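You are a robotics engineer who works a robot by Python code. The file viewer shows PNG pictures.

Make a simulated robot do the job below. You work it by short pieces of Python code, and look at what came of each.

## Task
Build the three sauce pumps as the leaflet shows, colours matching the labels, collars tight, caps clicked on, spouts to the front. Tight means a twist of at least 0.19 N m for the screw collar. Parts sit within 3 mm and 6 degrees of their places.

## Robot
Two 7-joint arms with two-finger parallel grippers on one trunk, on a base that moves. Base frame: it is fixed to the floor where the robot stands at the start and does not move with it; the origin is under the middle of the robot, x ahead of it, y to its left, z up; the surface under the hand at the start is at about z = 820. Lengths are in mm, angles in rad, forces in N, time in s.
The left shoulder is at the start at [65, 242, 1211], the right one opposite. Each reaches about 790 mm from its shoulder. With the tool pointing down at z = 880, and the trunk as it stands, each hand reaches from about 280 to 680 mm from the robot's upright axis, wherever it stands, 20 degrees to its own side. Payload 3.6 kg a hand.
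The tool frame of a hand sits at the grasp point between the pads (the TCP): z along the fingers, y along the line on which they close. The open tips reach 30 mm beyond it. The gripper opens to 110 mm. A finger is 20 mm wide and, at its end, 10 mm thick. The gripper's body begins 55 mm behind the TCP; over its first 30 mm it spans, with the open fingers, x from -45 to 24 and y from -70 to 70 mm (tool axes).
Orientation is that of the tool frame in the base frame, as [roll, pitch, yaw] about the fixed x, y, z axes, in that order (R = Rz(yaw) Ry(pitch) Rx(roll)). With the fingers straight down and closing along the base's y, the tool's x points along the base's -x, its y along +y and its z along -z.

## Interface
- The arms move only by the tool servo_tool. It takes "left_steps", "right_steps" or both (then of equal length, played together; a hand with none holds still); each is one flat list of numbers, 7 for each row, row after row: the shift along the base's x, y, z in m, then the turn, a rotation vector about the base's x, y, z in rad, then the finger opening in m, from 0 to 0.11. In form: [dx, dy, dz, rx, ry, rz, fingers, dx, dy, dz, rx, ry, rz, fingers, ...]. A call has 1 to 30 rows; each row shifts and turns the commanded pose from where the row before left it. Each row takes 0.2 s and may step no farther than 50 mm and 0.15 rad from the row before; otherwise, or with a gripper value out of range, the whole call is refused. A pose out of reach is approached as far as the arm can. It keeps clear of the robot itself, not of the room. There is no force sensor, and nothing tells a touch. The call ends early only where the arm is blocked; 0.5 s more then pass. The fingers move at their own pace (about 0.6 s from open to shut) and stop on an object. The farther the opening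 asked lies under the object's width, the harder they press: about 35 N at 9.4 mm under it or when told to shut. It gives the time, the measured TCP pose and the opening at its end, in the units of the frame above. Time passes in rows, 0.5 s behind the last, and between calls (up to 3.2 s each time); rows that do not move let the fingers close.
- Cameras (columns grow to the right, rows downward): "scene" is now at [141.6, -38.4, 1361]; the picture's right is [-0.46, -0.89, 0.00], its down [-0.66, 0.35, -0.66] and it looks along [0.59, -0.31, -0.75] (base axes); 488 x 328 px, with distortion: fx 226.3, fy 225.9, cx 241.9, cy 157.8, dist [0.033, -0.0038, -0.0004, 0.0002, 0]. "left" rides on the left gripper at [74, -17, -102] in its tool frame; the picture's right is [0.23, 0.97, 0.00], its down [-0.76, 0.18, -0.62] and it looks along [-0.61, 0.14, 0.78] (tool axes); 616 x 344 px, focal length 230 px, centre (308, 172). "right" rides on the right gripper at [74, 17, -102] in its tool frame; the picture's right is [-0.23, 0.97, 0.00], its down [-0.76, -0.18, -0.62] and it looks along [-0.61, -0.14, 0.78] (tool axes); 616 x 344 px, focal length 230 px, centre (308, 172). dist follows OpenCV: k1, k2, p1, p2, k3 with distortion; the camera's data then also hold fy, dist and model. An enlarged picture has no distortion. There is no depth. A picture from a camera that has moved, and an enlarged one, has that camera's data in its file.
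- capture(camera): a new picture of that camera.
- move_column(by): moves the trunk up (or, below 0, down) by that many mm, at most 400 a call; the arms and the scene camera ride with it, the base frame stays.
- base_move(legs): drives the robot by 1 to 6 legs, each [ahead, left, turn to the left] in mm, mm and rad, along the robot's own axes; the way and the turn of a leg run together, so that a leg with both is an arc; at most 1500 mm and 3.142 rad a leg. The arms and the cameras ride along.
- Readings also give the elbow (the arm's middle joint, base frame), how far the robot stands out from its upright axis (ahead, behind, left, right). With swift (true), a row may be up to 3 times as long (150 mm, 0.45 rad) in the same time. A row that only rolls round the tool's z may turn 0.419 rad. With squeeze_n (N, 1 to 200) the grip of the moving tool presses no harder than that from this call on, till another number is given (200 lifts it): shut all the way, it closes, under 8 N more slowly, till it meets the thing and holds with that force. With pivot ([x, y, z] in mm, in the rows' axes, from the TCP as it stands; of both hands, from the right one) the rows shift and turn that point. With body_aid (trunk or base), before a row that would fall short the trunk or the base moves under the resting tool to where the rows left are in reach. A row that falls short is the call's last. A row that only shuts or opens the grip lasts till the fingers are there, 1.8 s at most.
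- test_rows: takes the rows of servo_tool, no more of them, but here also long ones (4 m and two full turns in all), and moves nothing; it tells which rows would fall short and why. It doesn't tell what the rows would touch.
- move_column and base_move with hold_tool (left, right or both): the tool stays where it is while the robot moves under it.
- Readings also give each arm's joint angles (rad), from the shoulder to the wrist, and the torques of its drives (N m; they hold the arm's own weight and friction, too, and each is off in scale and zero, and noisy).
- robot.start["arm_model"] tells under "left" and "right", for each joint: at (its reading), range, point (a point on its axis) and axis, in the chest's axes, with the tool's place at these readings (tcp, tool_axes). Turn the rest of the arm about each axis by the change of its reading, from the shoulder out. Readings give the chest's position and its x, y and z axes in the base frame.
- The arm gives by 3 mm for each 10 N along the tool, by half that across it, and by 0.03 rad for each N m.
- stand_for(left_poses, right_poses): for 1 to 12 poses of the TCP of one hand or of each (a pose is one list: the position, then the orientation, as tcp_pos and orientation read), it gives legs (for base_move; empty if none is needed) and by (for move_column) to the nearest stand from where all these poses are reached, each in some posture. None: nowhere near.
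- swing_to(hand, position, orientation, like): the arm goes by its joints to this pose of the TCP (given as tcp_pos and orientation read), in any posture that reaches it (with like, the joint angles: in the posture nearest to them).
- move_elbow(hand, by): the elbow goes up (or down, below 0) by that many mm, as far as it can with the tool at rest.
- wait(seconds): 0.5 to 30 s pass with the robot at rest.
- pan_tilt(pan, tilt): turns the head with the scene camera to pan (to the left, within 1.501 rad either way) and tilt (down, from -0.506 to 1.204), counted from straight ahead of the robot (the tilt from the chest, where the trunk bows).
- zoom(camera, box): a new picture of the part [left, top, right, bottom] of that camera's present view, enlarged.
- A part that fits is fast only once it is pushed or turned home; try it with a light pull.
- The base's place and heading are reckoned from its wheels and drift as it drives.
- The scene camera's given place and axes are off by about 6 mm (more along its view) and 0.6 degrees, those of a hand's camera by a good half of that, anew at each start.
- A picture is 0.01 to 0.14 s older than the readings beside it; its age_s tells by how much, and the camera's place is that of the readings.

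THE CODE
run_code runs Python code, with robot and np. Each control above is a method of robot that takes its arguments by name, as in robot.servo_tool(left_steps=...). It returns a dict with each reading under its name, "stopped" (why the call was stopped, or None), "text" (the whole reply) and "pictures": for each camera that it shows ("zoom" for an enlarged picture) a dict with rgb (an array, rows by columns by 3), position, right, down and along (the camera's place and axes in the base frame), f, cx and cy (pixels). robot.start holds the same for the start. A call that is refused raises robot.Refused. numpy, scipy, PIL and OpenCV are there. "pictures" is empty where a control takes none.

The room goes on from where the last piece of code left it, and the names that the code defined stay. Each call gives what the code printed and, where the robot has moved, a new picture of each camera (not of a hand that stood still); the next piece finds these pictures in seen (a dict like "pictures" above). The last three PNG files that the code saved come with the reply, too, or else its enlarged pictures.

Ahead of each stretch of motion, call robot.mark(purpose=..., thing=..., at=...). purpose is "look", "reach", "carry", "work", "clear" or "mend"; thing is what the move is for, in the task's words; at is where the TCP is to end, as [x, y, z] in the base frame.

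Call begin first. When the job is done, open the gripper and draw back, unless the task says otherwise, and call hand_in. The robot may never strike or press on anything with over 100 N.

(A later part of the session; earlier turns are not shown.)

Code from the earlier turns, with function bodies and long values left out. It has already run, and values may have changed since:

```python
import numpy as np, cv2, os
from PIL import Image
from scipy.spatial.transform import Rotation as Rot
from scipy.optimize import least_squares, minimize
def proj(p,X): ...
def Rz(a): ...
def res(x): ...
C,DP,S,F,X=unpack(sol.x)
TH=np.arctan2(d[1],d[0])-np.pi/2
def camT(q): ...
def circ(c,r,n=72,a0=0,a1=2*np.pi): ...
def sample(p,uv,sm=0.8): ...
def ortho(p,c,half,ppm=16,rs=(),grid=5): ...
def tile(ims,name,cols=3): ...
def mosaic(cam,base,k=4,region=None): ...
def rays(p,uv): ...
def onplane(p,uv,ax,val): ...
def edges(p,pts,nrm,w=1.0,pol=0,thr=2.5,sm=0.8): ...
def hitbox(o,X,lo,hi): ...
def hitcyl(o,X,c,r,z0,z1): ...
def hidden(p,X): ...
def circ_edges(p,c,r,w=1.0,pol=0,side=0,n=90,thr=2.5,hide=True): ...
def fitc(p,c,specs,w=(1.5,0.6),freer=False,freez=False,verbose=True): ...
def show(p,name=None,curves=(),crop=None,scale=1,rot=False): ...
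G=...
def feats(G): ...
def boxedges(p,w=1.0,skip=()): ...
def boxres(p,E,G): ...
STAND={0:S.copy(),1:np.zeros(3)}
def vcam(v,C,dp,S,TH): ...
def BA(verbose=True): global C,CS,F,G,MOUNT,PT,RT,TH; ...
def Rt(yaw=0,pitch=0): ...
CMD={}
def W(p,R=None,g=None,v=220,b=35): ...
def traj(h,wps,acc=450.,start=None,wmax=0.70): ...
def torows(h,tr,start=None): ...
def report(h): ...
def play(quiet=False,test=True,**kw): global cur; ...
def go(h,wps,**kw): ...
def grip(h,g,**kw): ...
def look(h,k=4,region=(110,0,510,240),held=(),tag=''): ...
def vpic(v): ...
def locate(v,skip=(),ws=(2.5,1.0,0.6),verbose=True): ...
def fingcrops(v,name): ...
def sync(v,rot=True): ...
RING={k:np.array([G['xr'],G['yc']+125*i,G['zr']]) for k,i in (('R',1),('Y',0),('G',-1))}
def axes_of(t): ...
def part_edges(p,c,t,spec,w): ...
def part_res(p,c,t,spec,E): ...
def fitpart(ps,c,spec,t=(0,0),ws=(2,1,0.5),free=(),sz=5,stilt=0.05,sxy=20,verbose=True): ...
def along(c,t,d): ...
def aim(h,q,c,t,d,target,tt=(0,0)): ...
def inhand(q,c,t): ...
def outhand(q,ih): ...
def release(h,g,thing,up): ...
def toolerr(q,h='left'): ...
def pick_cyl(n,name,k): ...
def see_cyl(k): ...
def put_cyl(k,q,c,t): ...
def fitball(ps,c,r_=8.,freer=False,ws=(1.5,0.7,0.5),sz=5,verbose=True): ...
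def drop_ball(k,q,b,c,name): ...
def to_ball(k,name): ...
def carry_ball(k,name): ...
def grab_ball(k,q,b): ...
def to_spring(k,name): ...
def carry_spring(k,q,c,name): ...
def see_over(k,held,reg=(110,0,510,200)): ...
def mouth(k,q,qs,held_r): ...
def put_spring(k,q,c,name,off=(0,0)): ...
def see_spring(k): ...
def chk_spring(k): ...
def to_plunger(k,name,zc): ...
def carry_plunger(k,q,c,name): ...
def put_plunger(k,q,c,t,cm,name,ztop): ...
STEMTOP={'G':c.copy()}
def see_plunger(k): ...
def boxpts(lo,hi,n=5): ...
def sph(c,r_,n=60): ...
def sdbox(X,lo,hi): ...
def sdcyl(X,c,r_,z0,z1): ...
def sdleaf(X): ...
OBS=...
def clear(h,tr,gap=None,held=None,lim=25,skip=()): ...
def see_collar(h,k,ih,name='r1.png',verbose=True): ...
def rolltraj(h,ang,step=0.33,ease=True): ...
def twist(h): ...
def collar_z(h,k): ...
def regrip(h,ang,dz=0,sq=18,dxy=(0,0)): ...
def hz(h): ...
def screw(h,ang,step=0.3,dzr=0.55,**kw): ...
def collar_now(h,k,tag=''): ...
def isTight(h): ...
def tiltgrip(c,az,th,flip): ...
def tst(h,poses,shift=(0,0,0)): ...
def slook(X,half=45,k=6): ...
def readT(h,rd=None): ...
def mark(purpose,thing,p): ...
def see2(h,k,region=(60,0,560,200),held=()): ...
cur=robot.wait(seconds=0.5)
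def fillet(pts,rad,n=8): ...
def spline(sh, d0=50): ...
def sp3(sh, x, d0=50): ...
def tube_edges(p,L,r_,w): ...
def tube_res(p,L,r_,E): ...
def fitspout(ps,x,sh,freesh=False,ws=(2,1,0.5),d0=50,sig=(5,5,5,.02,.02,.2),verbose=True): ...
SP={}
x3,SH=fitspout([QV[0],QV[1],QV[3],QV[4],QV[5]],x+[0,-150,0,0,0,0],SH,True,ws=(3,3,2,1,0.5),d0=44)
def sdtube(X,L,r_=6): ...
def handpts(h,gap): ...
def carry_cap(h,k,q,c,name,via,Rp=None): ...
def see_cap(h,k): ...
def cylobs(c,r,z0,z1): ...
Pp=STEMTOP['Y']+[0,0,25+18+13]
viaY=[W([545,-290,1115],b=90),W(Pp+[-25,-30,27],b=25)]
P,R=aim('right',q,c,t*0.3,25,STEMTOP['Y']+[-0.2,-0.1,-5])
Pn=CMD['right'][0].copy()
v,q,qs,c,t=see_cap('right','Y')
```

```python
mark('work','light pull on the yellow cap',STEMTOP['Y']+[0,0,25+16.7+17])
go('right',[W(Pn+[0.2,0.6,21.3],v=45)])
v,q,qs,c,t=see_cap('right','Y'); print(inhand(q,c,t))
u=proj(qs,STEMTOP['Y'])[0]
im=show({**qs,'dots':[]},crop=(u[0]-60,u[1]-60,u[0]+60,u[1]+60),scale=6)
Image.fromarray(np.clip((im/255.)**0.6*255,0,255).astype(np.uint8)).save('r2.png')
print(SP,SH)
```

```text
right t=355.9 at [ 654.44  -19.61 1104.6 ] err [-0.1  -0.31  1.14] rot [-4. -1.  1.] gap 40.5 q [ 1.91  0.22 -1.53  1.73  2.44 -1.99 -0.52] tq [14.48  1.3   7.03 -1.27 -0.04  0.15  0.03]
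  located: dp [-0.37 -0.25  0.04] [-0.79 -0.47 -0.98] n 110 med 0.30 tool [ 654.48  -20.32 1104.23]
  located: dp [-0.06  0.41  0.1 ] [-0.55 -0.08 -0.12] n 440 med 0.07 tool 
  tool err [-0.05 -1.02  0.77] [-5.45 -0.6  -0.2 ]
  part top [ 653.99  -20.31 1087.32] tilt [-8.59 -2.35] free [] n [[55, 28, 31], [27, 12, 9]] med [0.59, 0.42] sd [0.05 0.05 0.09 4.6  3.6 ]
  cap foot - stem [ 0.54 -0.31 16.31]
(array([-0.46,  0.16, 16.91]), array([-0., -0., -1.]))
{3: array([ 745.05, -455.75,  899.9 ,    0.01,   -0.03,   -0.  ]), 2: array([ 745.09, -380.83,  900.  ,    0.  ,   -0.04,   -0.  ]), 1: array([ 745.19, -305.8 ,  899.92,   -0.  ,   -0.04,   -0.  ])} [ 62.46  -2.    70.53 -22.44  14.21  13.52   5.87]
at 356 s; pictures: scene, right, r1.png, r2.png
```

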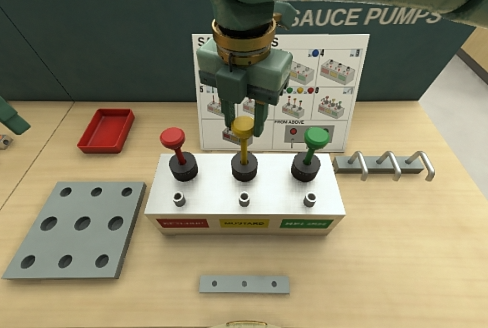

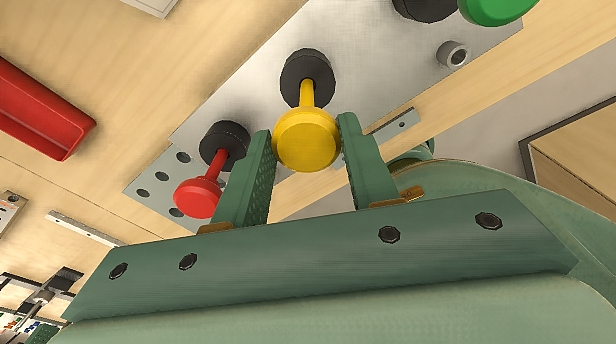

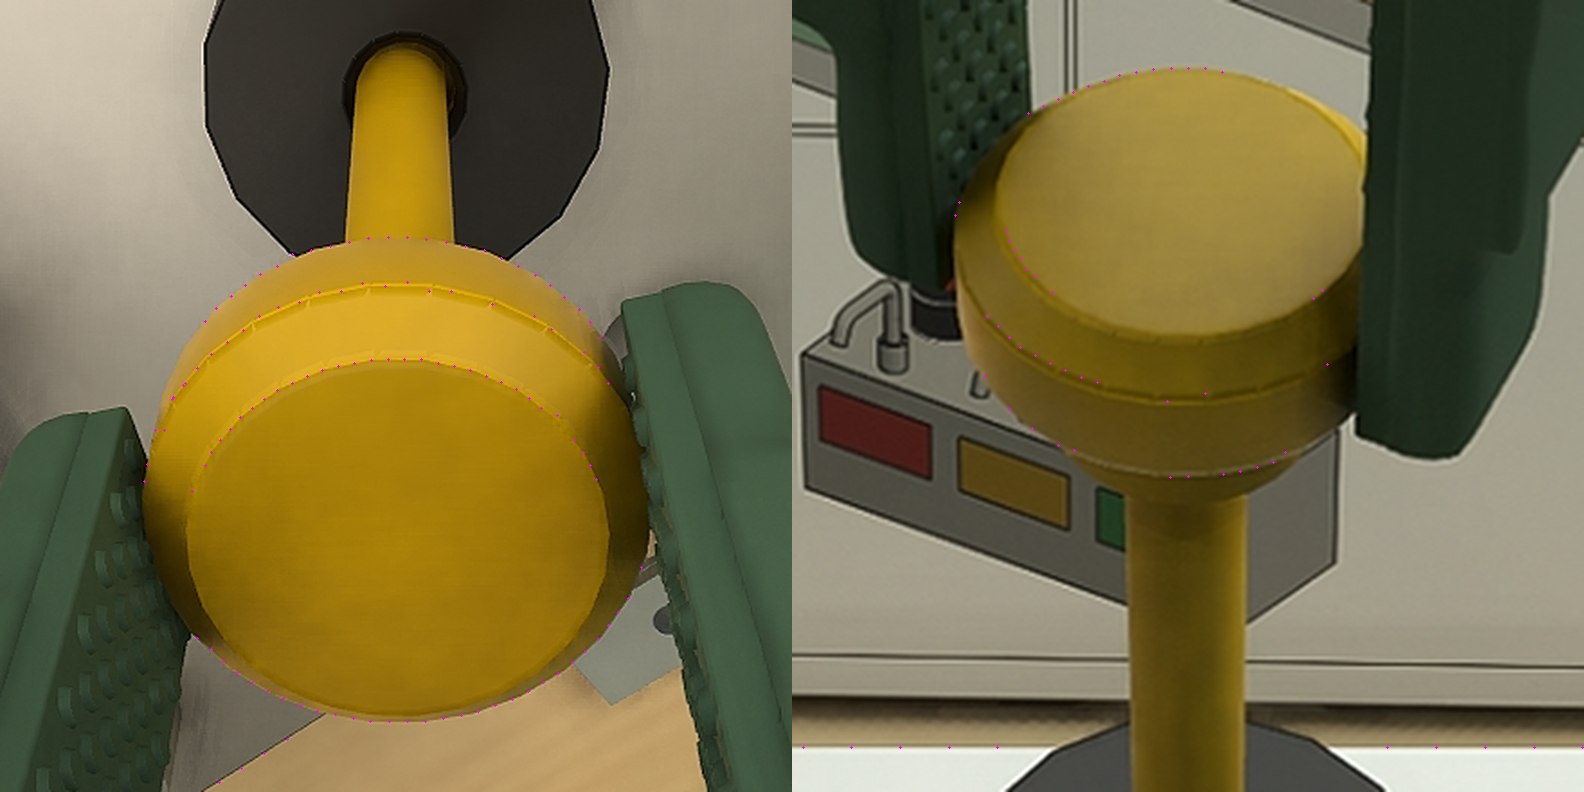

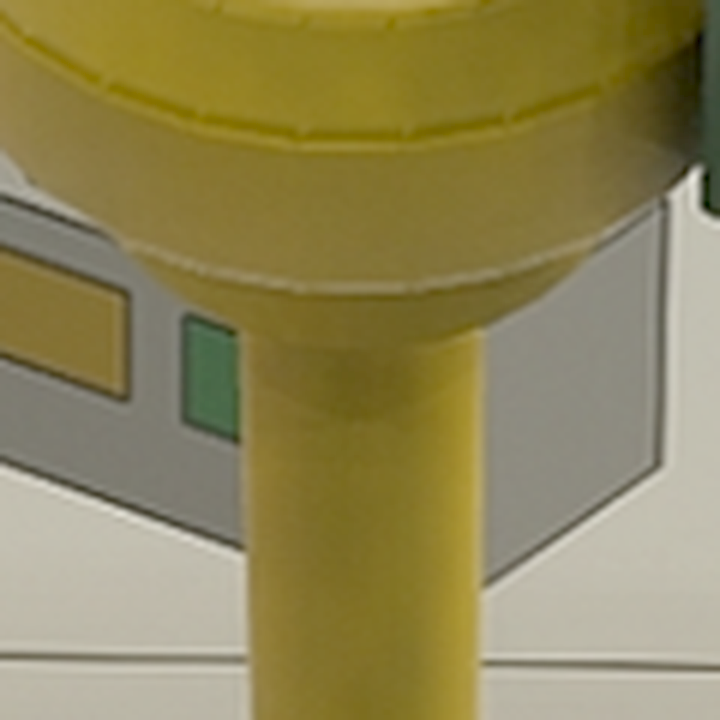

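```python
OBS['topY']=cylobs(STEMTOP['Y'],21,1035,1061)
mark('work','set the yellow plunger with its cap back down',STEMTOP['Y']+[0,0,25+16.7-10])
P0=CMD['right'][0].copy()
go('right',[W(P0+[-0.3,-0.2,-18],v=60,b=4),W(P0+[-0.4,-0.3,-27.7],v=25)])
P1=CMD['right'][0].copy()
RG=Rot.from_rotvec([0,-0.055,0])*Rt(np.pi)
PA=SP[1][:3]+[-3,0,2]+RG.apply([0,0,-48])+[0,1.5,0]
wps=[W(P1+[0,0,52],g=0.062,b=30),W([715,-275,1125],Rt(3.0),g=0.05,b=70),W(PA+[-2,0,40],RG,g=0.036,b=30),W(PA,RG,g=0.036)]
tr=traj('right',wps); clear('right',tr,lim=30)
print(tst('right',[(x[0],x[1]) for x in tr]))
```

```text
right t=357.2 at [ 654.32  -20.85 1076.7 ] err [ 0.18 -1.26  0.94] rot [1. 3. 1.] gap 40.5 q [ 1.84  0.23 -1.54  1.76  2.36 -1.96 -0.53] tq [14.52  0.55  7.31 -0.65 -0.11  0.23 -0.01]
  clearance 14 rows {('fing', 'stemY'): (24.5, 0), ('fing', 'topY'): (9.3, 0), ('fing', 'sp1'): (20.3, 13)}
every row is in reach
at 357 s; pictures: scene, right
```

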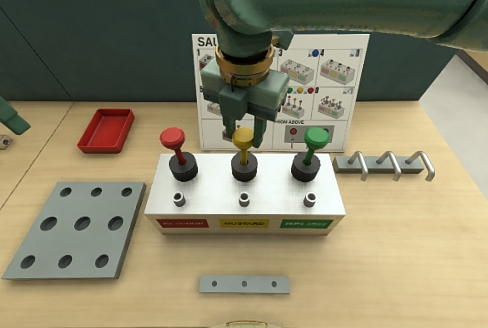

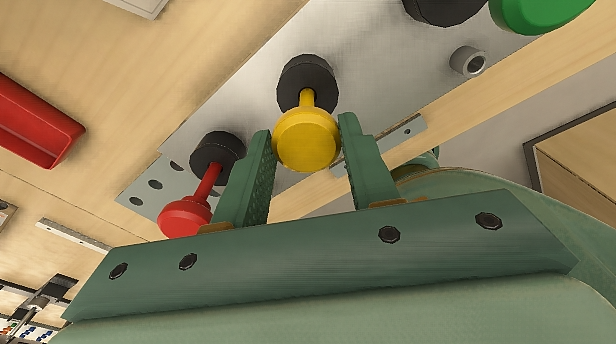

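```python
clear('right',[[SP[1][:3]+[-3,0,2],RG,0.036]],lim=45)
vs0=slook([690,-260,900],(120,70)); vs0['occ']=[(RING[j],28,943,985) for j in RING]+[(RING[j],22,955,1062) for j in RING]; qs0=locate(vs0,skip=['ri','ro'])
mark('clear','yellow cap',P1+[0,0,52])
grip('right',0.062,quiet=True)
mark('reach','first spout',SP[1][:3]+[-3,0,2])
play(right=tr)
v=look('right',region=(100,0,616,230),tag='spout 1'); v['occ']=vs0['occ']; q=locate(v,skip=['ri','ro']); print(toolerr(q,'right'))
show(q,'r1.png',curves=[sp3(SH,SP[i]) for i in (1,2,3)],scale=0.8)
show(qs0,'r2.png',curves=[sp3(SH,SP[i]) for i in (1,2,3)],scale=1.1)
```

```text
clearance 1 rows {('fing', 'sp2'): (32.1, 0), ('fing', 'sp1'): (12.0, 0), ('fing', 'sprack'): (25.4, 0), ('body', 'box'): (29.2, 0)}
  located: dp [-0.08  0.18  0.  ] [-0.29  0.01 -0.05] n 274 med 0.07 tool 
right t=361.4 at [ 738.52 -305.04  949.8 ] err [-1.03 -0.75 -0.05] rot [-2. -0.  0.] gap 35.4 q [ 1.25  0.89 -1.2   1.76  1.91 -1.96 -1.7 ] tq [13.03  3.17  7.13  1.6  -0.11  0.1   0.  ]
  located: dp [0. 0. 0.] [0. 0. 0.] n 0 med 0.00 tool [ 739.13 -305.32  949.81]
(array([-0.42, -1.02, -0.04]), array([-0., -0., -0.]))
at 361 s; pictures: scene, right, r1.png, r2.png
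```

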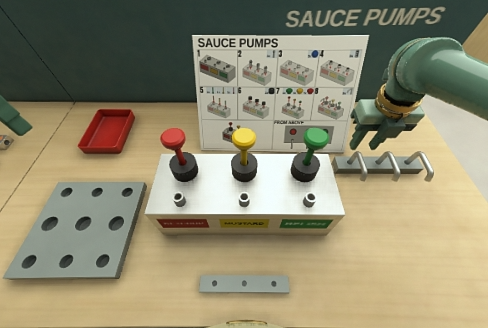

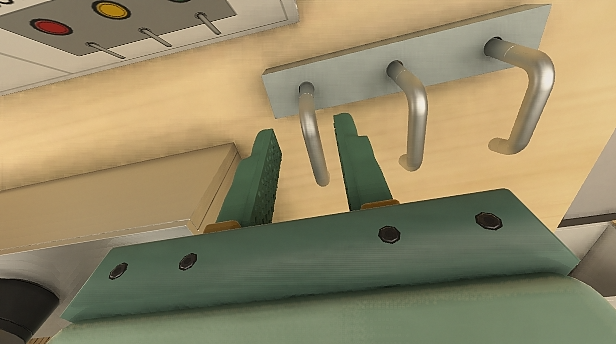

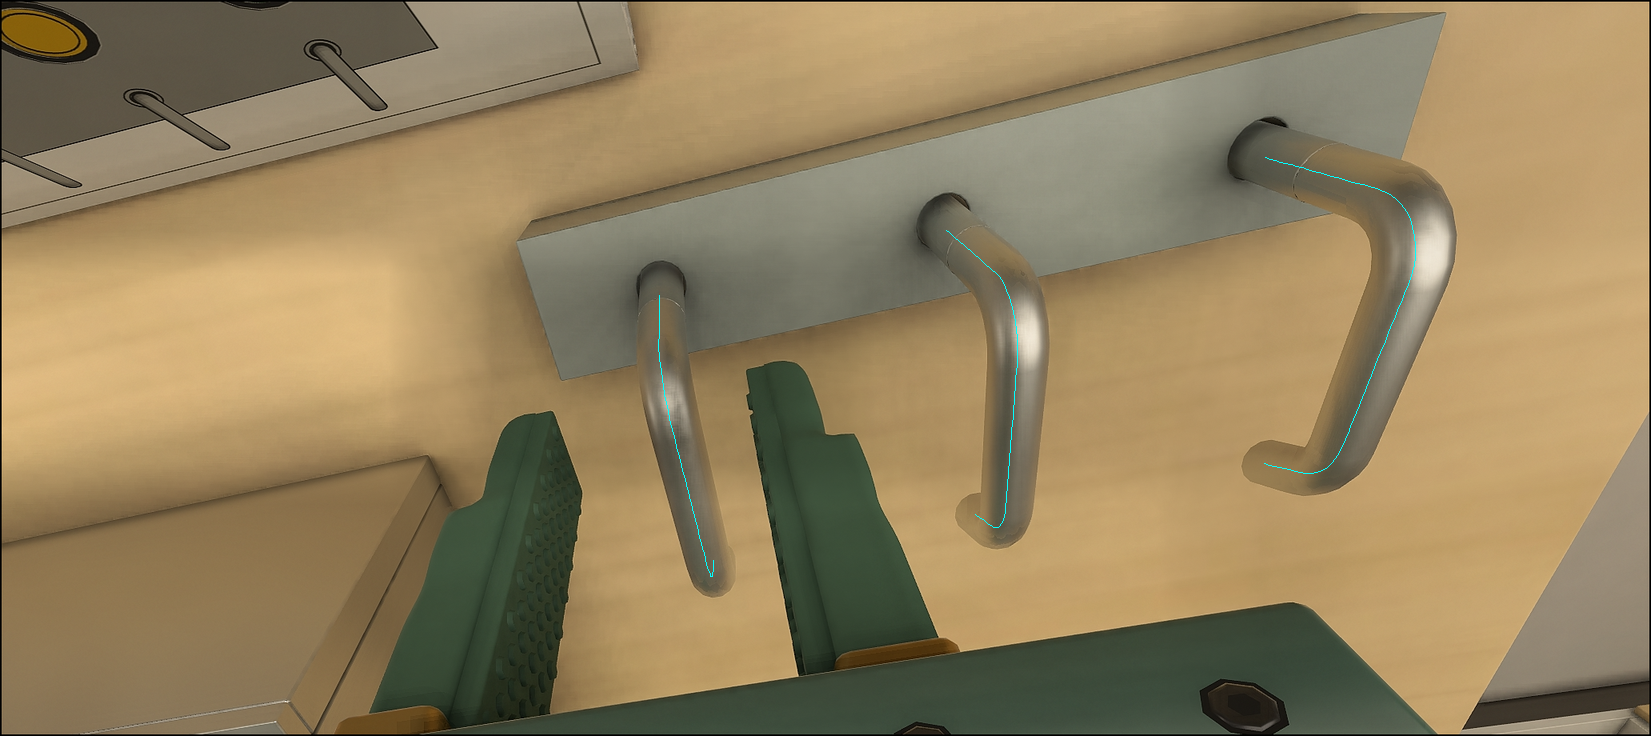

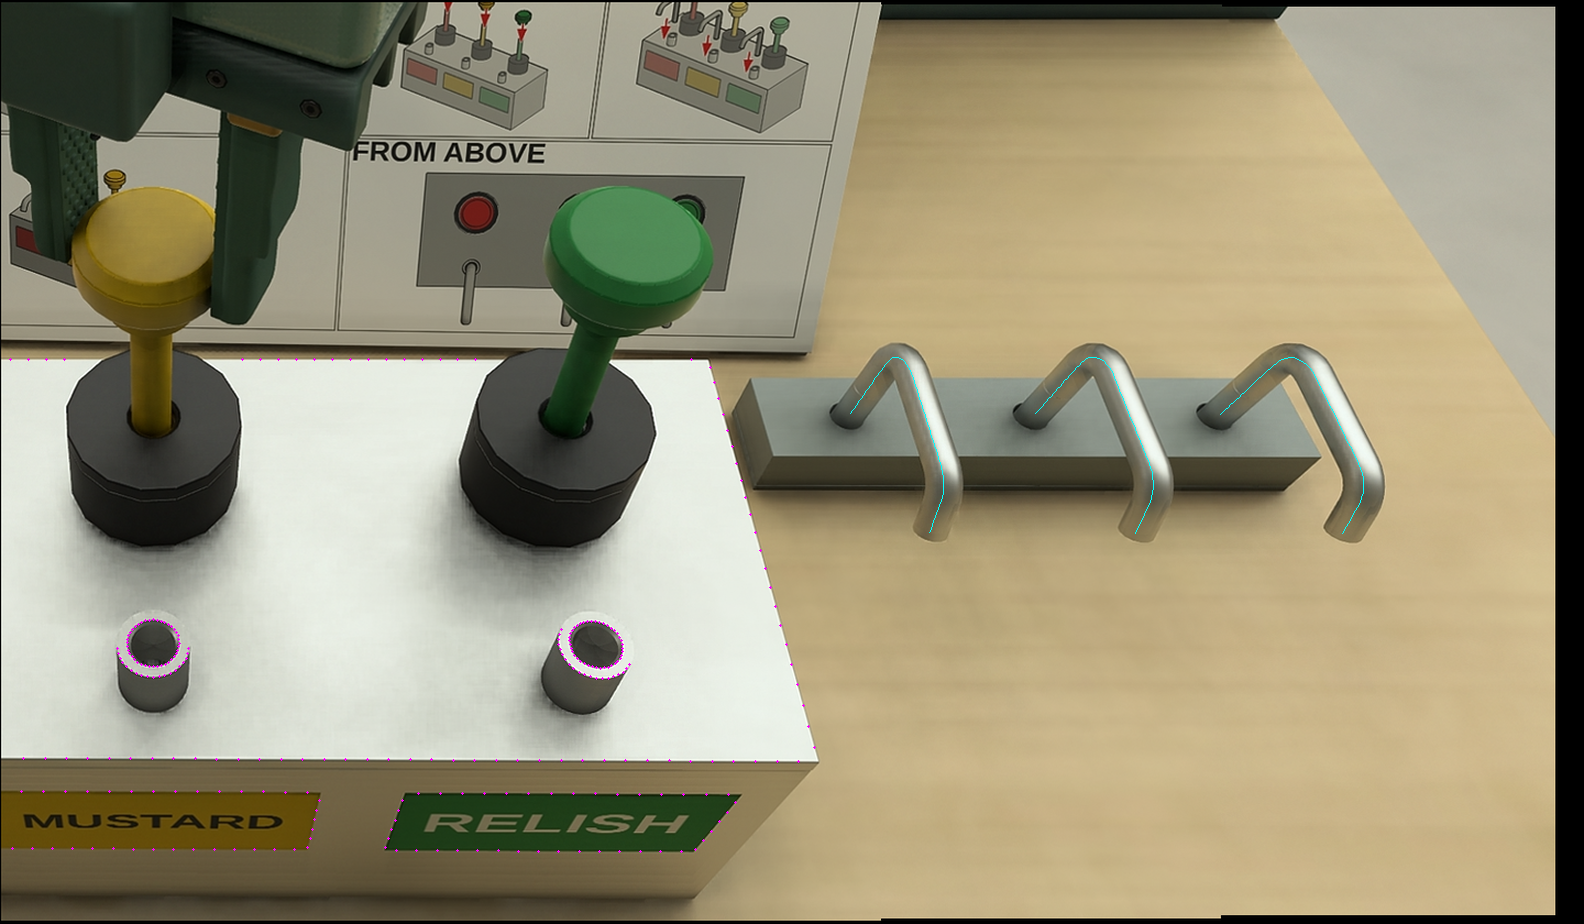

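```python
def jointsp(v,qs,SPx,sh,ws=(2,1,0.6),d0=52):
    y=np.r_[np.concatenate([SPx[i] for i in (1,2,3)]),sh,v['dp']]; y0=y.copy()
    sg=np.r_[np.tile([5,5,5,.03,.05,.2],3),np.ones(7)*5,[1,1,1,.002,.002,.002]]
    def cam(y): return vcam(v,C,y[25:],STAND[v['stand']],TH)
    for w in ws:
        v['dp']=y[25:].copy(); q=vpic(v); q['occ']=[]; qs['occ']=[]
        Es=[[tube_edges(p,sp3(y[18:25],y[6*i:6*i+6],d0),y[24],w) for p in (q,qs)] for i in range(3)]
        def rs(y):
            cq=cam(y); e=np.concatenate([tube_res(p,sp3(y[18:25],y[6*i:6*i+6],d0),y[24],Es[i][j]) for i in range(3) for j,p in enumerate((cq,qs))]); k=0.7*max(1,w)
            return np.r_[np.sign(e)*np.sqrt(np.log1p((e/k)**2))*k/1.2,(y-y0)/sg]
        so=least_squares(rs,y,x_scale=sg,max_nfev=20); y=so.x
    sd=np.sqrt(np.diag(np.linalg.pinv(so.jac.T@so.jac)))
    for i in range(3): print(i+1,y[6*i:6*i+3],y[6*i+3:6*i+6]*1000,'sd',sd[6*i:6*i+3],sd[6*i+3:6*i+6]*1000,[len(E[1]) for E in Es[i]])
    print('shape',y[18:25],sd[18:25],'dp',y[25:28],y[28:]*1000,'med',np.median(np.abs(so.fun)))
    v['dp']=y[25:].copy(); q=vpic(v); q['dots']=[Es[i][0][0] for i in range(3)]; qs['dots']=[Es[i][1][0] for i in range(3)]
    return {i+1:y[6*i:6*i+6] for i in range(3)},y[18:25],q
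SPn,SHn,q=jointsp(v,qs0,SP,SH)
print(q['tool'][0],toolerr(q,'right'))
u=proj(q,SPn[3][:3]-[25,0,20])[0]; u1=proj(q,SPn[1][:3]-[20,0,20])[0]
tile([show(q,curves=[sp3(SHn,SPn[1],52)],crop=(u1[0]-200,u1[1]-300,u1[0]+200,u1[1]+300),scale=1.6),show(q,curves=[sp3(SHn,SPn[3],52)],crop=(u[0]-200,u[1]-300,u[0]+200,u[1]+300),scale=1.6)],'r1.png')
```

```text
1 [ 744.62 -306.18  899.25] [  1.56 -64.19  -1.42] sd [0.65 0.46 0.79] [ 3.31 10.52  1.99] [106, 105]
2 [ 744.66 -381.13  899.3 ] [  1.31 -60.31  -0.8 ] sd [0.59 0.59 0.77] [4.49 5.9  3.18] [114, 101]
3 [ 744.58 -456.18  899.25] [  4.47 -61.3   -0.18] sd [0.61 0.74 0.78] [7.45 5.1  3.61] [134, 113]
shape [ 62.02   0.03  70.04 -19.93  14.14  14.68   5.94] [0.45 0.47 0.43 1.05 0.32 0.8  0.02] dp [0.62 0.01 0.65] [-0.16  0.38  0.42] med 0.0900008039574274
[ 739.7  -305.07  950.46] (array([ 0.15, -0.77,  0.61]), array([-0., -0., -0.]))
at 361 s; pictures: r1.png
```

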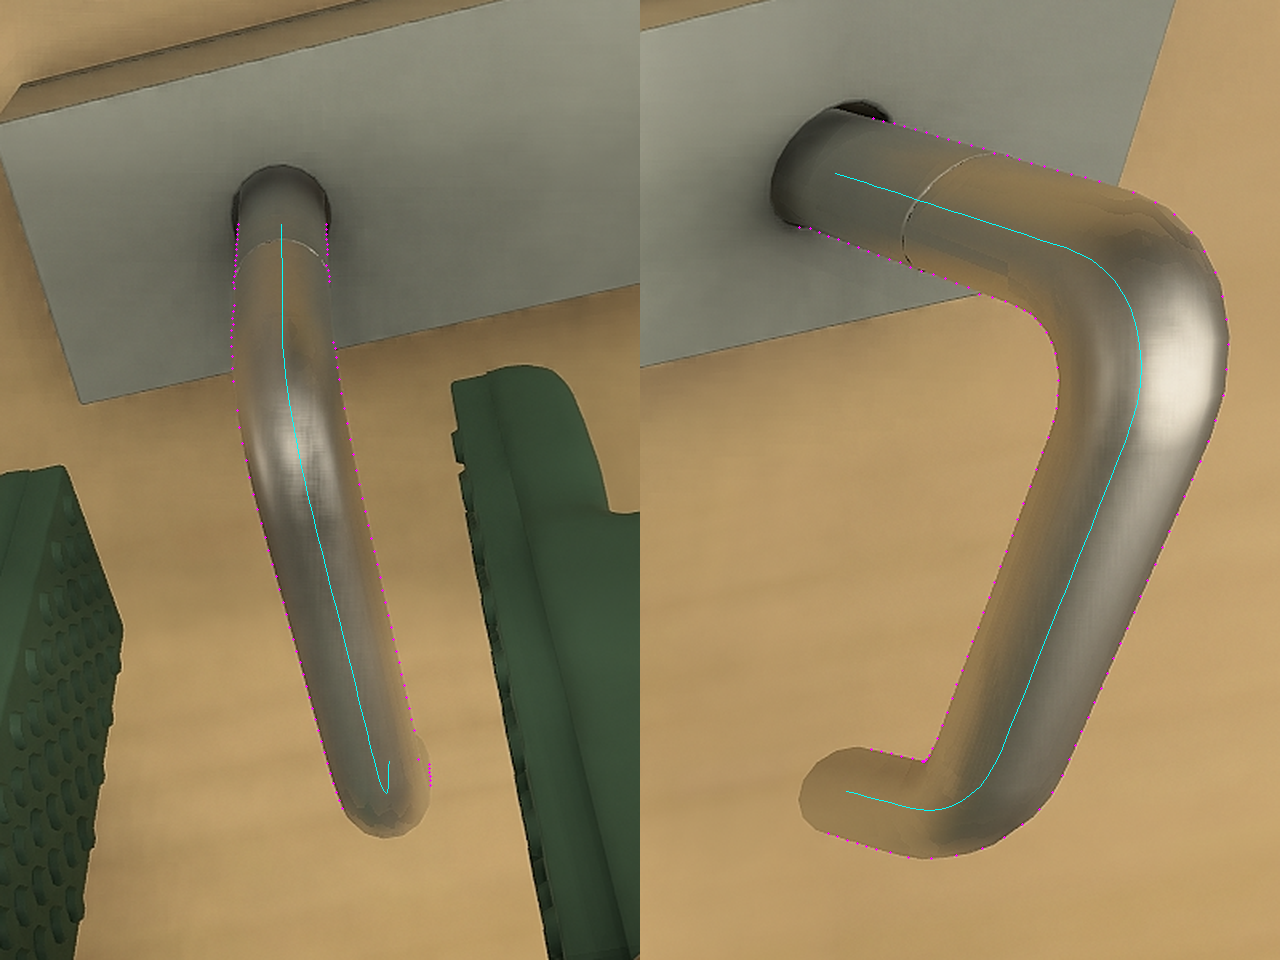

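```python
SP=SPn; SH=np.array([62,0,70,-20,14.1,14.1,5.94])
RL=Rot.from_rotvec([0,-0.0615,0]); RG=RL*Rt(np.pi)
def take_spout(i,q,x,lift=48):
    h='right'; g=CMD[h][0]+(x[:3]+RL.apply([-3,0,2])-q['tool'][0])
    mark('reach','spout',x[:3]+RL.apply([-3,0,2]))
    go(h,[W(g,RG,v=80)],quiet=True); grip(h,0.0,squeeze_n=200)
    assert 8<cur['right_finger_gap']<14
    return g
g=take_spout(1,q,SP[1])
mark('carry','spout out of the rack',SP[1][:3]+RL.apply([-3,0,50]))
go('right',[W(g+RL.apply([0,0,28]),v=60,b=8),W(g+RL.apply([0,0,50]),Rt(np.pi),v=100)])
v=look('right',region=(200,0,616,230),tag='spout 1 held'); q=vpic(v)
vs=slook([690,-260,930],(120,80)); vs['occ']=vs0['occ']; qs=locate(vs,skip=['ri','ro']); qs['occ']=[]
x0=np.r_[q['tool'][0]+[3,0,-2],0,0,0]
u=proj(qs,x0[:3]-[25,0,35])[0]; uq=proj(q,x0[:3]-[0,0,30])[0]
tile([show(q,curves=[sp3(SH,x0,75)],crop=(uq[0]-200,uq[1]-200,uq[0]+200,uq[1]+200),scale=2),show(qs,curves=[sp3(SH,x0,75)],crop=(u[0]-200,u[1]-200,u[0]+200,u[1]+200),scale=2)],'r1.png')
```

```text
right t=363.2 at [ 740.02 -305.49  901.1 ] err [-1.33 -0.08  0.65] rot [-2. -2. -1.] gap 11.2 q [ 1.15  0.87 -1.19  1.71  1.76 -1.84 -1.78] tq [12.71  4.35  6.65  2.06 -0.05  0.02 -0.07]
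right t=364.6 at [ 738.38 -305.98  951.9 ] err [ 0.1  -0.57  1.55] rot [-3. -5. -2.] gap 11.2 q [ 1.28  0.88 -1.21  1.72  1.98 -2.   -1.69] tq [13.97  3.3   7.15  1.41  0.    0.   -0.05]
  located: dp [-0.14  0.24  0.17] [-0.3  -0.07  0.27] n 268 med 0.08 tool
at 365 s; pictures: scene, right, r1.png
```

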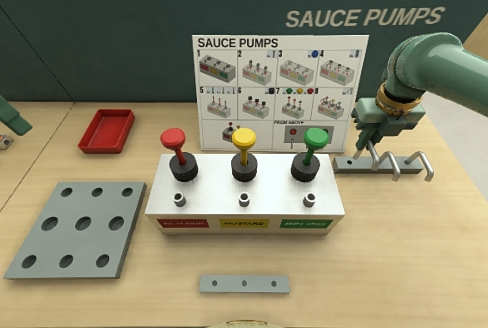

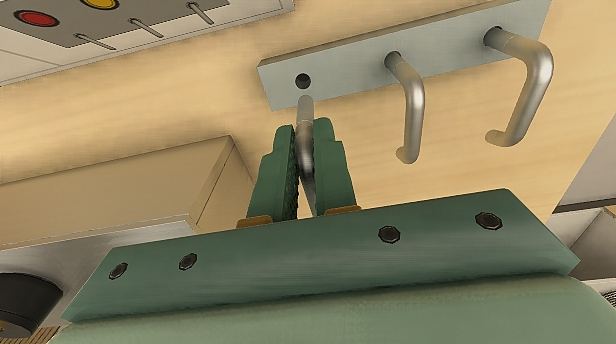

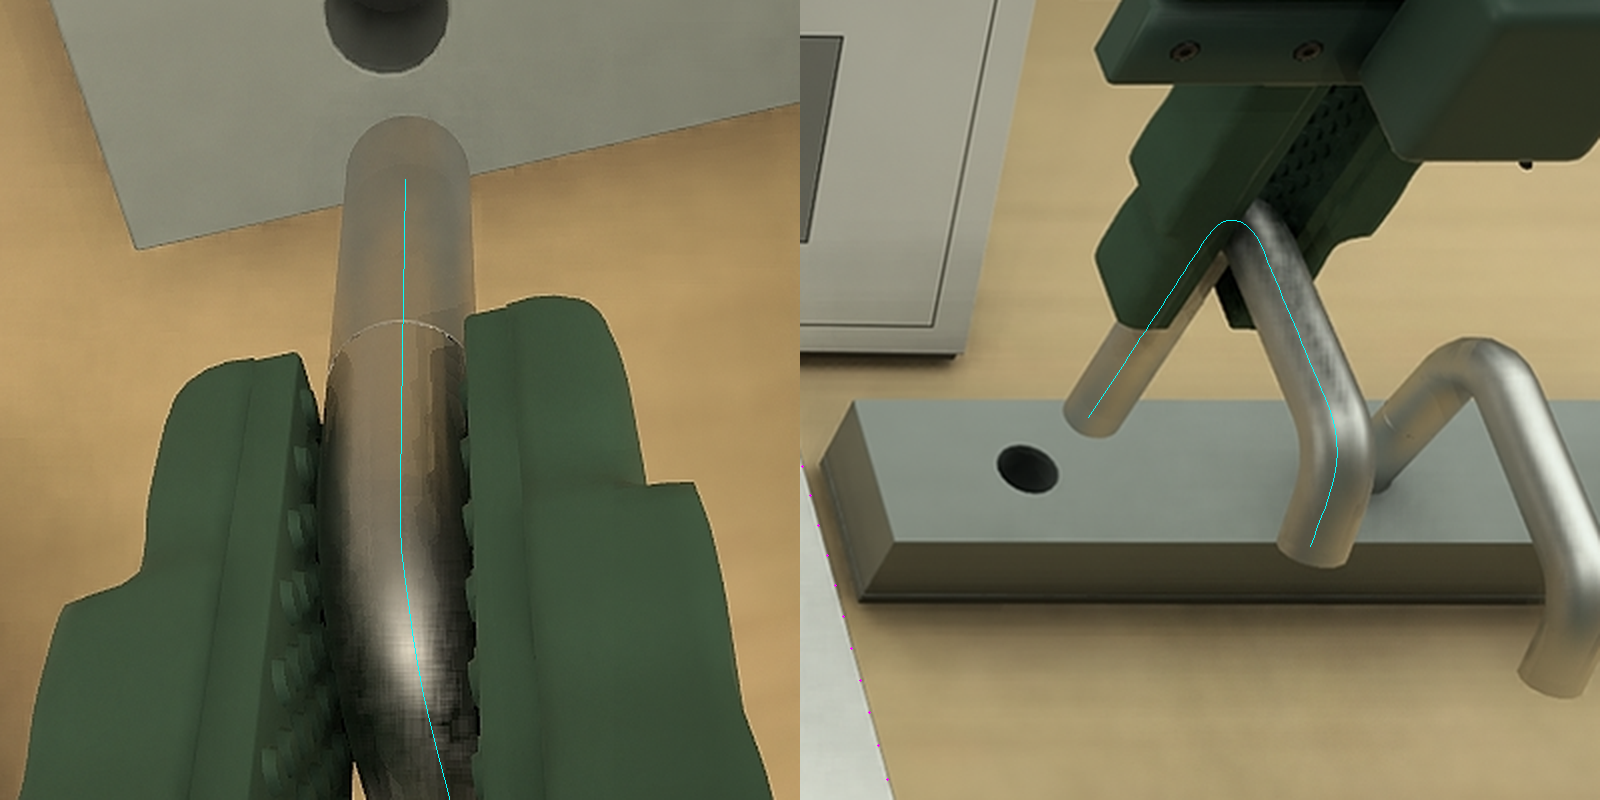

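```python
def selfhid(p,pts,L,idx,r_=6.3):
    o=p['position']; D=pts-o; dist=np.linalg.norm(D,axis=1); d=D/dist[:,None]; V=L-o; s=d@V.T
    per=np.sqrt(np.maximum((V**2).sum(1)[None]-s**2,0)); far=np.abs(np.arange(len(L))[None]-idx[:,None])>10
    return ((per<r_+0.8)&(s<dist[:,None]-8)&far&(per<r_-1.2)).any(1)|((per<r_+1.0)&(s<dist[:,None]-8)&(np.abs(np.arange(len(L))[None]-idx[:,None])>22)).any(1)
def sp_edges(p,x,Lg,w,foot=True):
    L=sp3(SH,x,Lg); r_=SH[6]
    T=np.gradient(L,axis=0); d=L-p['position']; N=np.cross(T,d); good=np.linalg.norm(N,axis=1)/np.linalg.norm(T,axis=1)/np.linalg.norm(d,axis=1)>0.25; N/=np.linalg.norm(N,axis=1)[:,None]
    good[:1]=False; good[-1:]=False
    idx=np.r_[np.arange(len(L)),np.arange(len(L))]; NN=np.r_[N,-N]; pts=L[idx]+r_*NN; uv,ok=edges(p,pts,NN,w,0,1.2); ok&=np.r_[good,good]&~hidden(p,pts)&~selfhid(p,pts,L,idx)
    E1=(uv[ok],idx[ok]); E2=np.zeros((0,2))
    if foot:
        Rm=Rot.from_rotvec(x[3:6]).as_matrix(); a=np.linspace(0,2*np.pi,48,endpoint=False); Nn=np.outer(np.cos(a),Rm[:,0])+np.outer(np.sin(a),Rm[:,1]); pts=L[0]+r_*Nn
        vv=p['position']-L[0]; vv[2]=0; vv/=np.linalg.norm(vv)
        uv,ok=edges(p,pts,Nn,w,0,1.2); ok&=(Nn@vv>0.15)&~hidden(p,pts)&~selfhid(p,pts,L,np.zeros(48,int)); E2=uv[ok]
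    return E1,E2
def sp_res(p,x,Lg,E):
    L=sp3(SH,x,Lg); e=[tube_res(p,L,SH[6],E[0])]
    if len(E[1]):
        e3=Rot.from_rotvec(x[3:6]).as_matrix()[:,2]; o=p['position']; d=rays(p,E[1]); cc=L[0]
        X=o+d*(((cc-o)@e3)/(d@e3))[:,None]; vv=X-cc; rr=np.linalg.norm(vv,axis=1); N=vv/rr[:,None]; m=np.cross(d,np.cross(e3,N)); m/=np.linalg.norm(m,axis=1)[:,None]
        e.append(1000*(rr-SH[6])*np.abs((m*N).sum(1))/np.linalg.norm(X-o,axis=1))
    return np.concatenate(e)
def rob(e,w): k=0.7*max(1,w); return np.sign(e)*np.sqrt(np.log1p((e/k)**2))*k/1.2
def fit_rack(v,qs,x,Lg,others,sL=3,ws=(2.5,1.5,1,0.6),dps=(1,.002)):
    y=np.r_[x,Lg,v['dp']]; y0=y.copy(); sg=np.r_[2,1.5,2,.02,.05,.05,sL,[dps[0]]*3,[dps[1]]*3]
    cam=lambda y: vcam(v,C,y[7:],STAND[v['stand']],TH)
    for w in ws:
        v['dp']=y[7:].copy(); q=vpic(v); qs['tool']=q['tool']; qs['held']=[]
        Eh=[sp_edges(p,y[:6],y[6],w) for p in (q,qs)]; Eo=[sp_edges(q,SP[i],50,w,False) for i in others]
        def rs(y):
            cq=cam(y); e=[sp_res(cq,y[:6],y[6],Eh[0]),sp_res(qs,y[:6],y[6],Eh[1])]+[sp_res(cq,SP[i],50,E) for i,E in zip(others,Eo)]
            return np.r_[rob(np.concatenate(e),w),(y-y0)/sg]
        so=least_squares(rs,y,x_scale=sg,max_nfev=25); y=so.x
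    sd=np.sqrt(np.diag(np.linalg.pinv(so.jac.T@so.jac))); v['dp']=y[7:].copy(); q=vpic(v)
    q['dots']=[Eh[0][0][0],Eh[0][1]]+[E[0][0] for E in Eo]; qs['dots']=[Eh[1][0][0],Eh[1][1]]
    P,R,_=q['tool']; ih=(R.T@(y[:3]-P),Rot.from_matrix(R.T)*Rot.from_rotvec(y[3:6]))
    print('apex',y[:3],'rot',y[3:6]*1000,'leg',y[6],'sd',sd[:3],sd[3:6]*1000,sd[6],'dp',y[7:10],y[10:]*1000,'n',[(len(E[0][1]),len(E[1])) for E in Eh])
    print('in hand: apex',ih[0],'foot',R.T@(sp3(SH,y[:6],y[6])[0]-P),'rot',(Rt(np.pi)*ih[1]).as_rotvec()*1000)
    return y[:6],y[6],q,ih
x,LEG,q,IH=fit_rack(v,qs,x0,75,[2,3])
tile([show(q,curves=[sp3(SH,x,LEG)],crop=(uq[0]-200,uq[1]-200,uq[0]+200,uq[1]+200),scale=2),show(qs,curves=[sp3(SH,x,LEG)],crop=(u[0]-200,u[1]-200,u[0]+200,u[1]+200),scale=2)],'r1.png')
```

```text
apex [ 741.67 -306.65  949.26] rot [-4.07 -0.4   5.55] leg 73.51441497170394 sd [0.38 0.14 0.25] [2.26 5.77 4.06] 0.3139575795831578 dp [-0.5  -0.12 -0.66] [ 0.8  -0.09 -0.69] n [(33, 21), (84, 22)]
in hand: apex [3.59 0.06 2.51] foot [ 3.38  0.27 76.03] rot [-2.88  2.87  7.81]
at 365 s; pictures: r1.png
```

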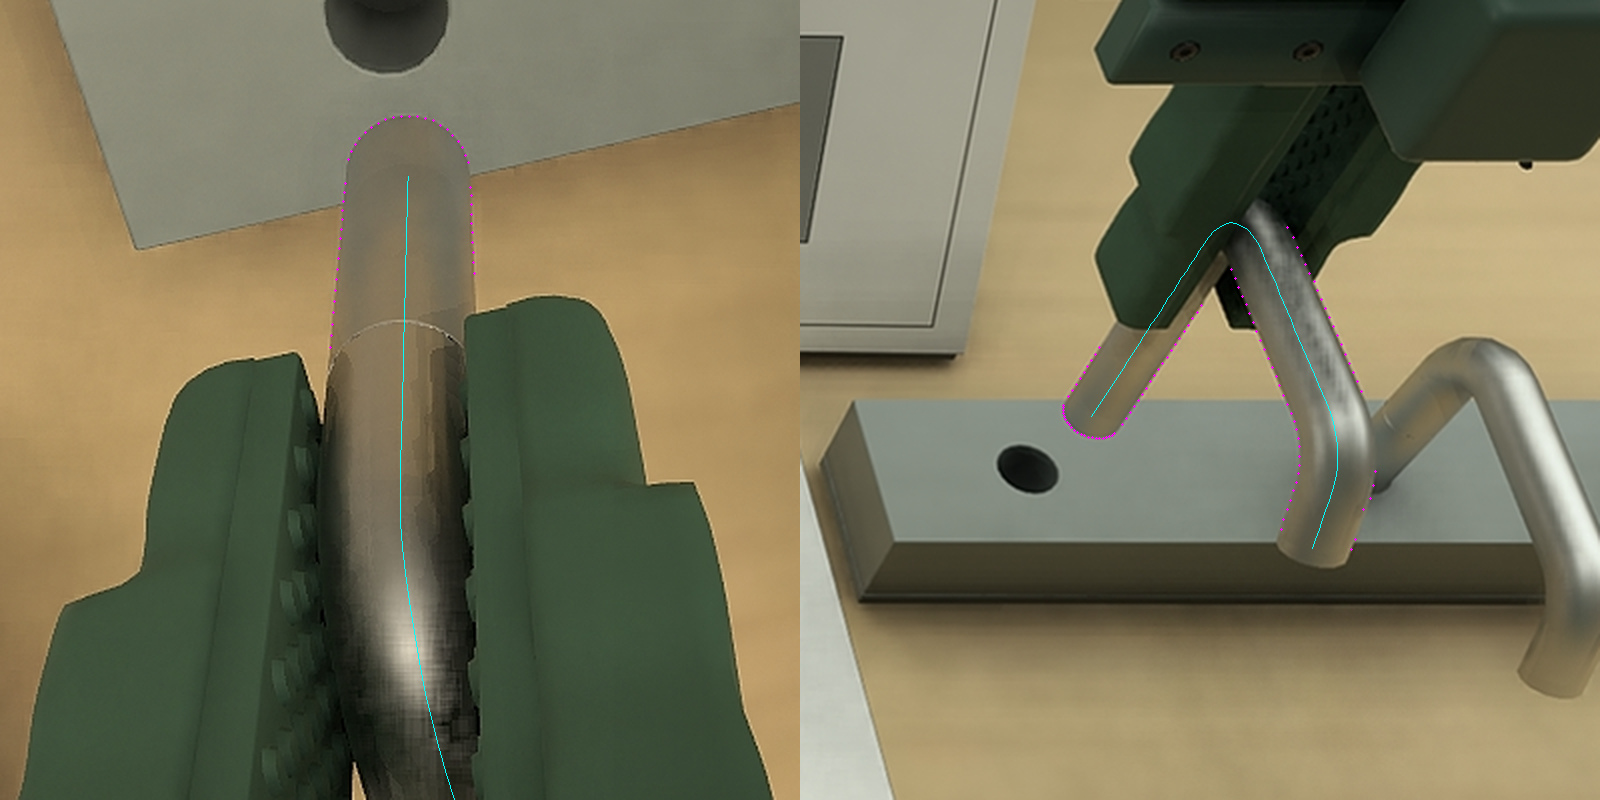

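```python
SOCK={k:np.r_[G['xs'],RING[k][1],967.4] for k in RING}
def held_pts(ih):
    L=sp3(SH,np.zeros(6),LEG)[::3]; L=ih[1].apply(L)+ih[0]
    return np.concatenate([L+d for d in ([6,0,0],[-6,0,0],[0,6,0],[0,-6,0],[0,0,-6])])
def carry_spout(k,q,ih,via,name,run=True,e=np.array([0,-0.8,0.7])):
    R=Rt(np.pi); foot=ih[1].apply([0,0,-LEG])+ih[0]; Pp=SOCK[k]+[0,0,10]-R.apply(foot)-e
    wps=via+[W(Pp+[0,0,12],R,b=10),W(Pp,R)]
    tr=traj('right',wps); clear('right',tr,gap=12,held=held_pts(ih),lim=35,skip=('table',))
    if run:
        mark('carry',name,SOCK[k]+[-3,0,54]); play(right=tr)
    else: print(tst('right',[(x[0],x[1]) for x in tr]))
OBS.pop('sp1',None)
viaR=[W([690,-308,1030],b=50),W([578,-260,1078],b=70),W([578,85,1078],b=20)]
carry_spout('R',q,IH,viaR,'',run=False)
```

```text
clearance 16 rows {('held', 'sockG'): (34.0, 8), ('held', 'sockY'): (34.3, 11), ('held', 'sockR'): (8.7, 15), ('held', 'box'): (33.7, 15)}
every row is in reach
at 365 s; pictures: scene
```

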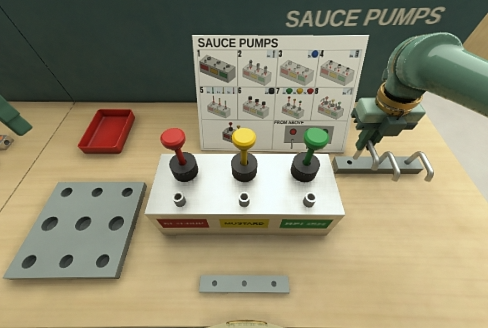

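```python
carry_spout('R',q,IH,viaR,'first spout to the ketchup socket')
OCC=[(RING[j],28,943,985) for j in RING]+[(RING[j],7,955,1040) for j in RING]+[(RING[j],22.5,1033,1062) for j in RING]
def fit_in(ps,x,ws=(2,1.2,0.7),sg=(0.6,0.6,0.8,.006,.008,.02)):
    x0=x.copy(); sg=np.array(sg)
    for w in ws:
        Es=[sp_edges(p,x,LEG,w) for p in ps]
        def rs(x): return np.r_[rob(np.concatenate([sp_res(p,x,LEG,E) for p,E in zip(ps,Es)]),w),(x-x0)/sg]
        so=least_squares(rs,x,x_scale=sg,max_nfev=25); x=so.x
    for p,E in zip(ps,Es): p['dots']=list(p.get('dots',[]))+[E[0][0],E[1]]
    print('  apex',x[:3],'rot',x[3:]*1000,'moved',x[:3]-x0[:3],(x[3:]-x0[3:])*1000,'n',[(len(E[0][1]),len(E[1])) for E in Es],'med',[round(float(np.median(np.abs(np.r_[sp_res(p,x,LEG,E),0]))),2) for p,E in zip(ps,Es)])
    return x
def see_spout(k,ih,extra=()):
    h='right'; P,R=readT(h); xa=P+R.apply(ih[0])
    occ=OCC+[(xa,7.2,xa[2]-LEG-1,xa[2]+7)]+[(xa-[d,0,0],7.5,xa[2]-28*(d>55)-7,xa[2]+7) for d in range(8,76,8)]+list(extra)
    v=look(h,region=(60,0,560,200),tag='spout '+k); v['occ']=occ; q=locate(v,skip=['ri','ro']); q['occ']=OCC
    vs=slook(SOCK[k]*[1,0.6,1]+[-5,0,40],(110,85)); vs['occ']=occ; qs=locate(vs,skip=['ri','ro']); qs['occ']=[]; qs['tool']=q['tool']; qs['held']=[]
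    P,R,_=q['tool']; x0=np.r_[P+R@ih[0],(Rot.from_matrix(R)*ih[1]).as_rotvec()]
    print('  tool err',toolerr(q,h)[0],toolerr(q,h)[1]*1000,'foot-socket by hand model',sp3(SH,x0,LEG)[0]-SOCK[k])
    x=fit_in([q,qs],x0); print('  foot - socket',sp3(SH,x,LEG)[0]-SOCK[k])
    u=proj(qs,SOCK[k]+[-15,0,35])[0]; uq=proj(q,SOCK[k])[0]; cv=[circ(SOCK[k],7.3,40)]
    tile([show(q,crop=(uq[0]-130,uq[1]-100,uq[0]+130,uq[1]+160),scale=3),show(qs,crop=(u[0]-195,u[1]-195,u[0]+195,u[1]+195),scale=2)],'r1.png')
    return v,q,qs,x
v,q,qs,x=see_spout('R',IH)
```

```text
clearance 16 rows {('held', 'sockG'): (34.0, 8), ('held', 'sockY'): (34.3, 11), ('held', 'sockR'): (8.7, 15), ('held', 'box'): (33.7, 15)}
right t=368.2 at [ 578.52  103.67 1055.5 ] err [-1.39 -1.64  2.77] rot [-3. -3. -2.] gap 11.2 q [ 1.73 -0.17 -1.49  1.6   2.27 -2.01 -0.69] tq [12.55  0.14  7.34 -0.16 -0.05  0.06 -0.04]
  located: dp [-0.69  0.53 -0.98] [ 0.31 -0.29 -0.62] n 122 med 0.31 tool [ 578.14  103.93 1054.45]
  located: dp [-0.15  0.32  0.16] [-0.49 -0.21 -0.15] n 270 med 0.10 tool 
  tool err [-1.76 -1.37  1.72] [-2.24 -2.02 -1.5 ] foot-socket by hand model [-1.61 -0.75 11.03]
  apex [ 582.41  103.78 1051.77] rot [ -1.62 -18.6   -3.87] moved [ 0.67 -0.08 -0.17] [  3.51 -19.46 -10.17] n [(33, 20), (72, 6)] med [0.32, 0.21]
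  foot - socket [ 0.49 -0.58 10.86]
at 368 s; pictures: scene, right, r1.png
```

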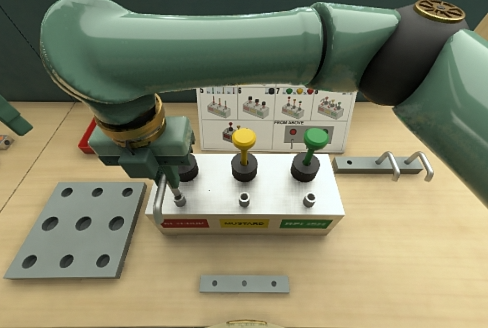

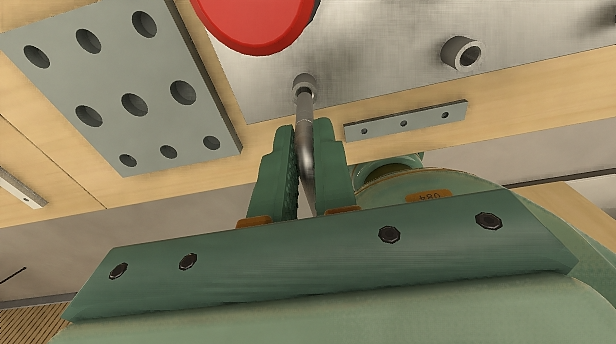

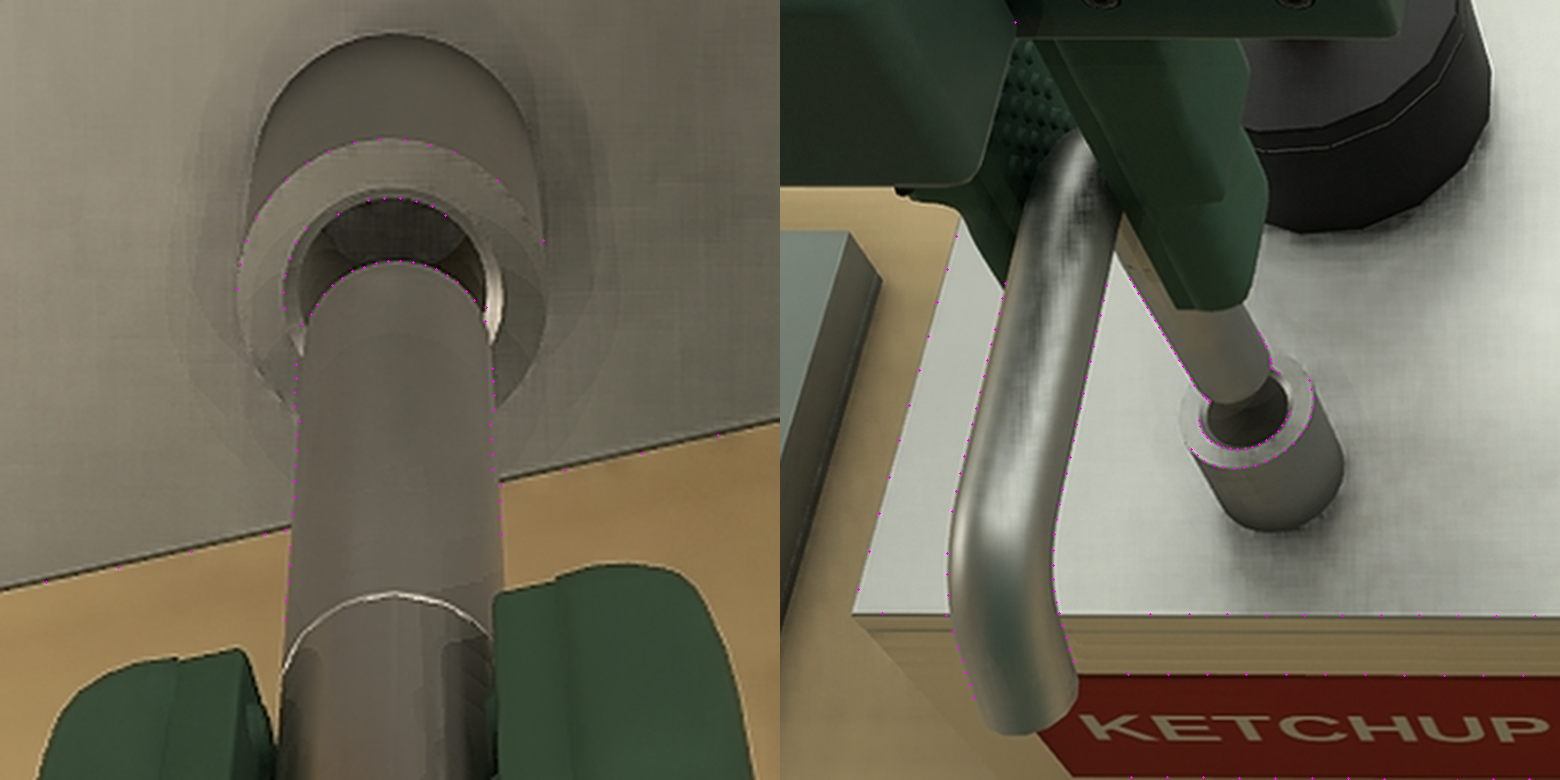

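```python
P,R,_=q['tool']; x0=np.r_[P+R@IH[0],(Rot.from_matrix(R)*IH[1]).as_rotvec()]
def footc(x): 
    Rm=Rot.from_rotvec(x[3:6]); return Rm.apply(circ([0,0,-LEG],SH[6],40))+x[:3]
u=proj(qs,SOCK['R']+[0,0,8])[0]; uq=proj(q,SOCK['R'])[0]
cv=[circ(SOCK['R'],7.3,40),circ(SOCK['R'],10.5,40),circ(SOCK['R']-[0,0,24.4],10.5,40)]
tile([show({**q,'dots':[]},curves=cv+[footc(x0)],crop=(uq[0]-80,uq[1]-100,uq[0]+80,uq[1]+60),scale=5),show({**qs,'dots':[]},curves=cv+[footc(x)],crop=(u[0]-66,u[1]-66,u[0]+67,u[1]+67),scale=6)],'r1.png')
print(G)
```

```text
{'xf': np.float64(558.8694840003764), 'xb': np.float64(703.3183884022677), 'yl': np.float64(168.92578007650812), 'yr': np.float64(-210.5464031988343), 'zt': np.float64(943.0420791520277), 'xr': np.float64(653.2606850644001), 'yc': np.float64(-20.766170267536545), 'zr': np.float64(955.362162717448), 'xs': np.float64(583.2816173336732), 'zs': np.float64(967.371255358983), 'ri': np.float64(17.393992904961532), 'ro': np.float64(20.939877527824347), 'si': np.float64(7.290573573665567), 'so': np.float64(10.496551331727886), 'lt': np.float64(920.2480449128233), 'lb': np.float64(870.5279397108723), 'xl': np.float64(557.9718457525399), 'sp': 125.0, 'a': 0.0}
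at 368 s; pictures: r1.png
```

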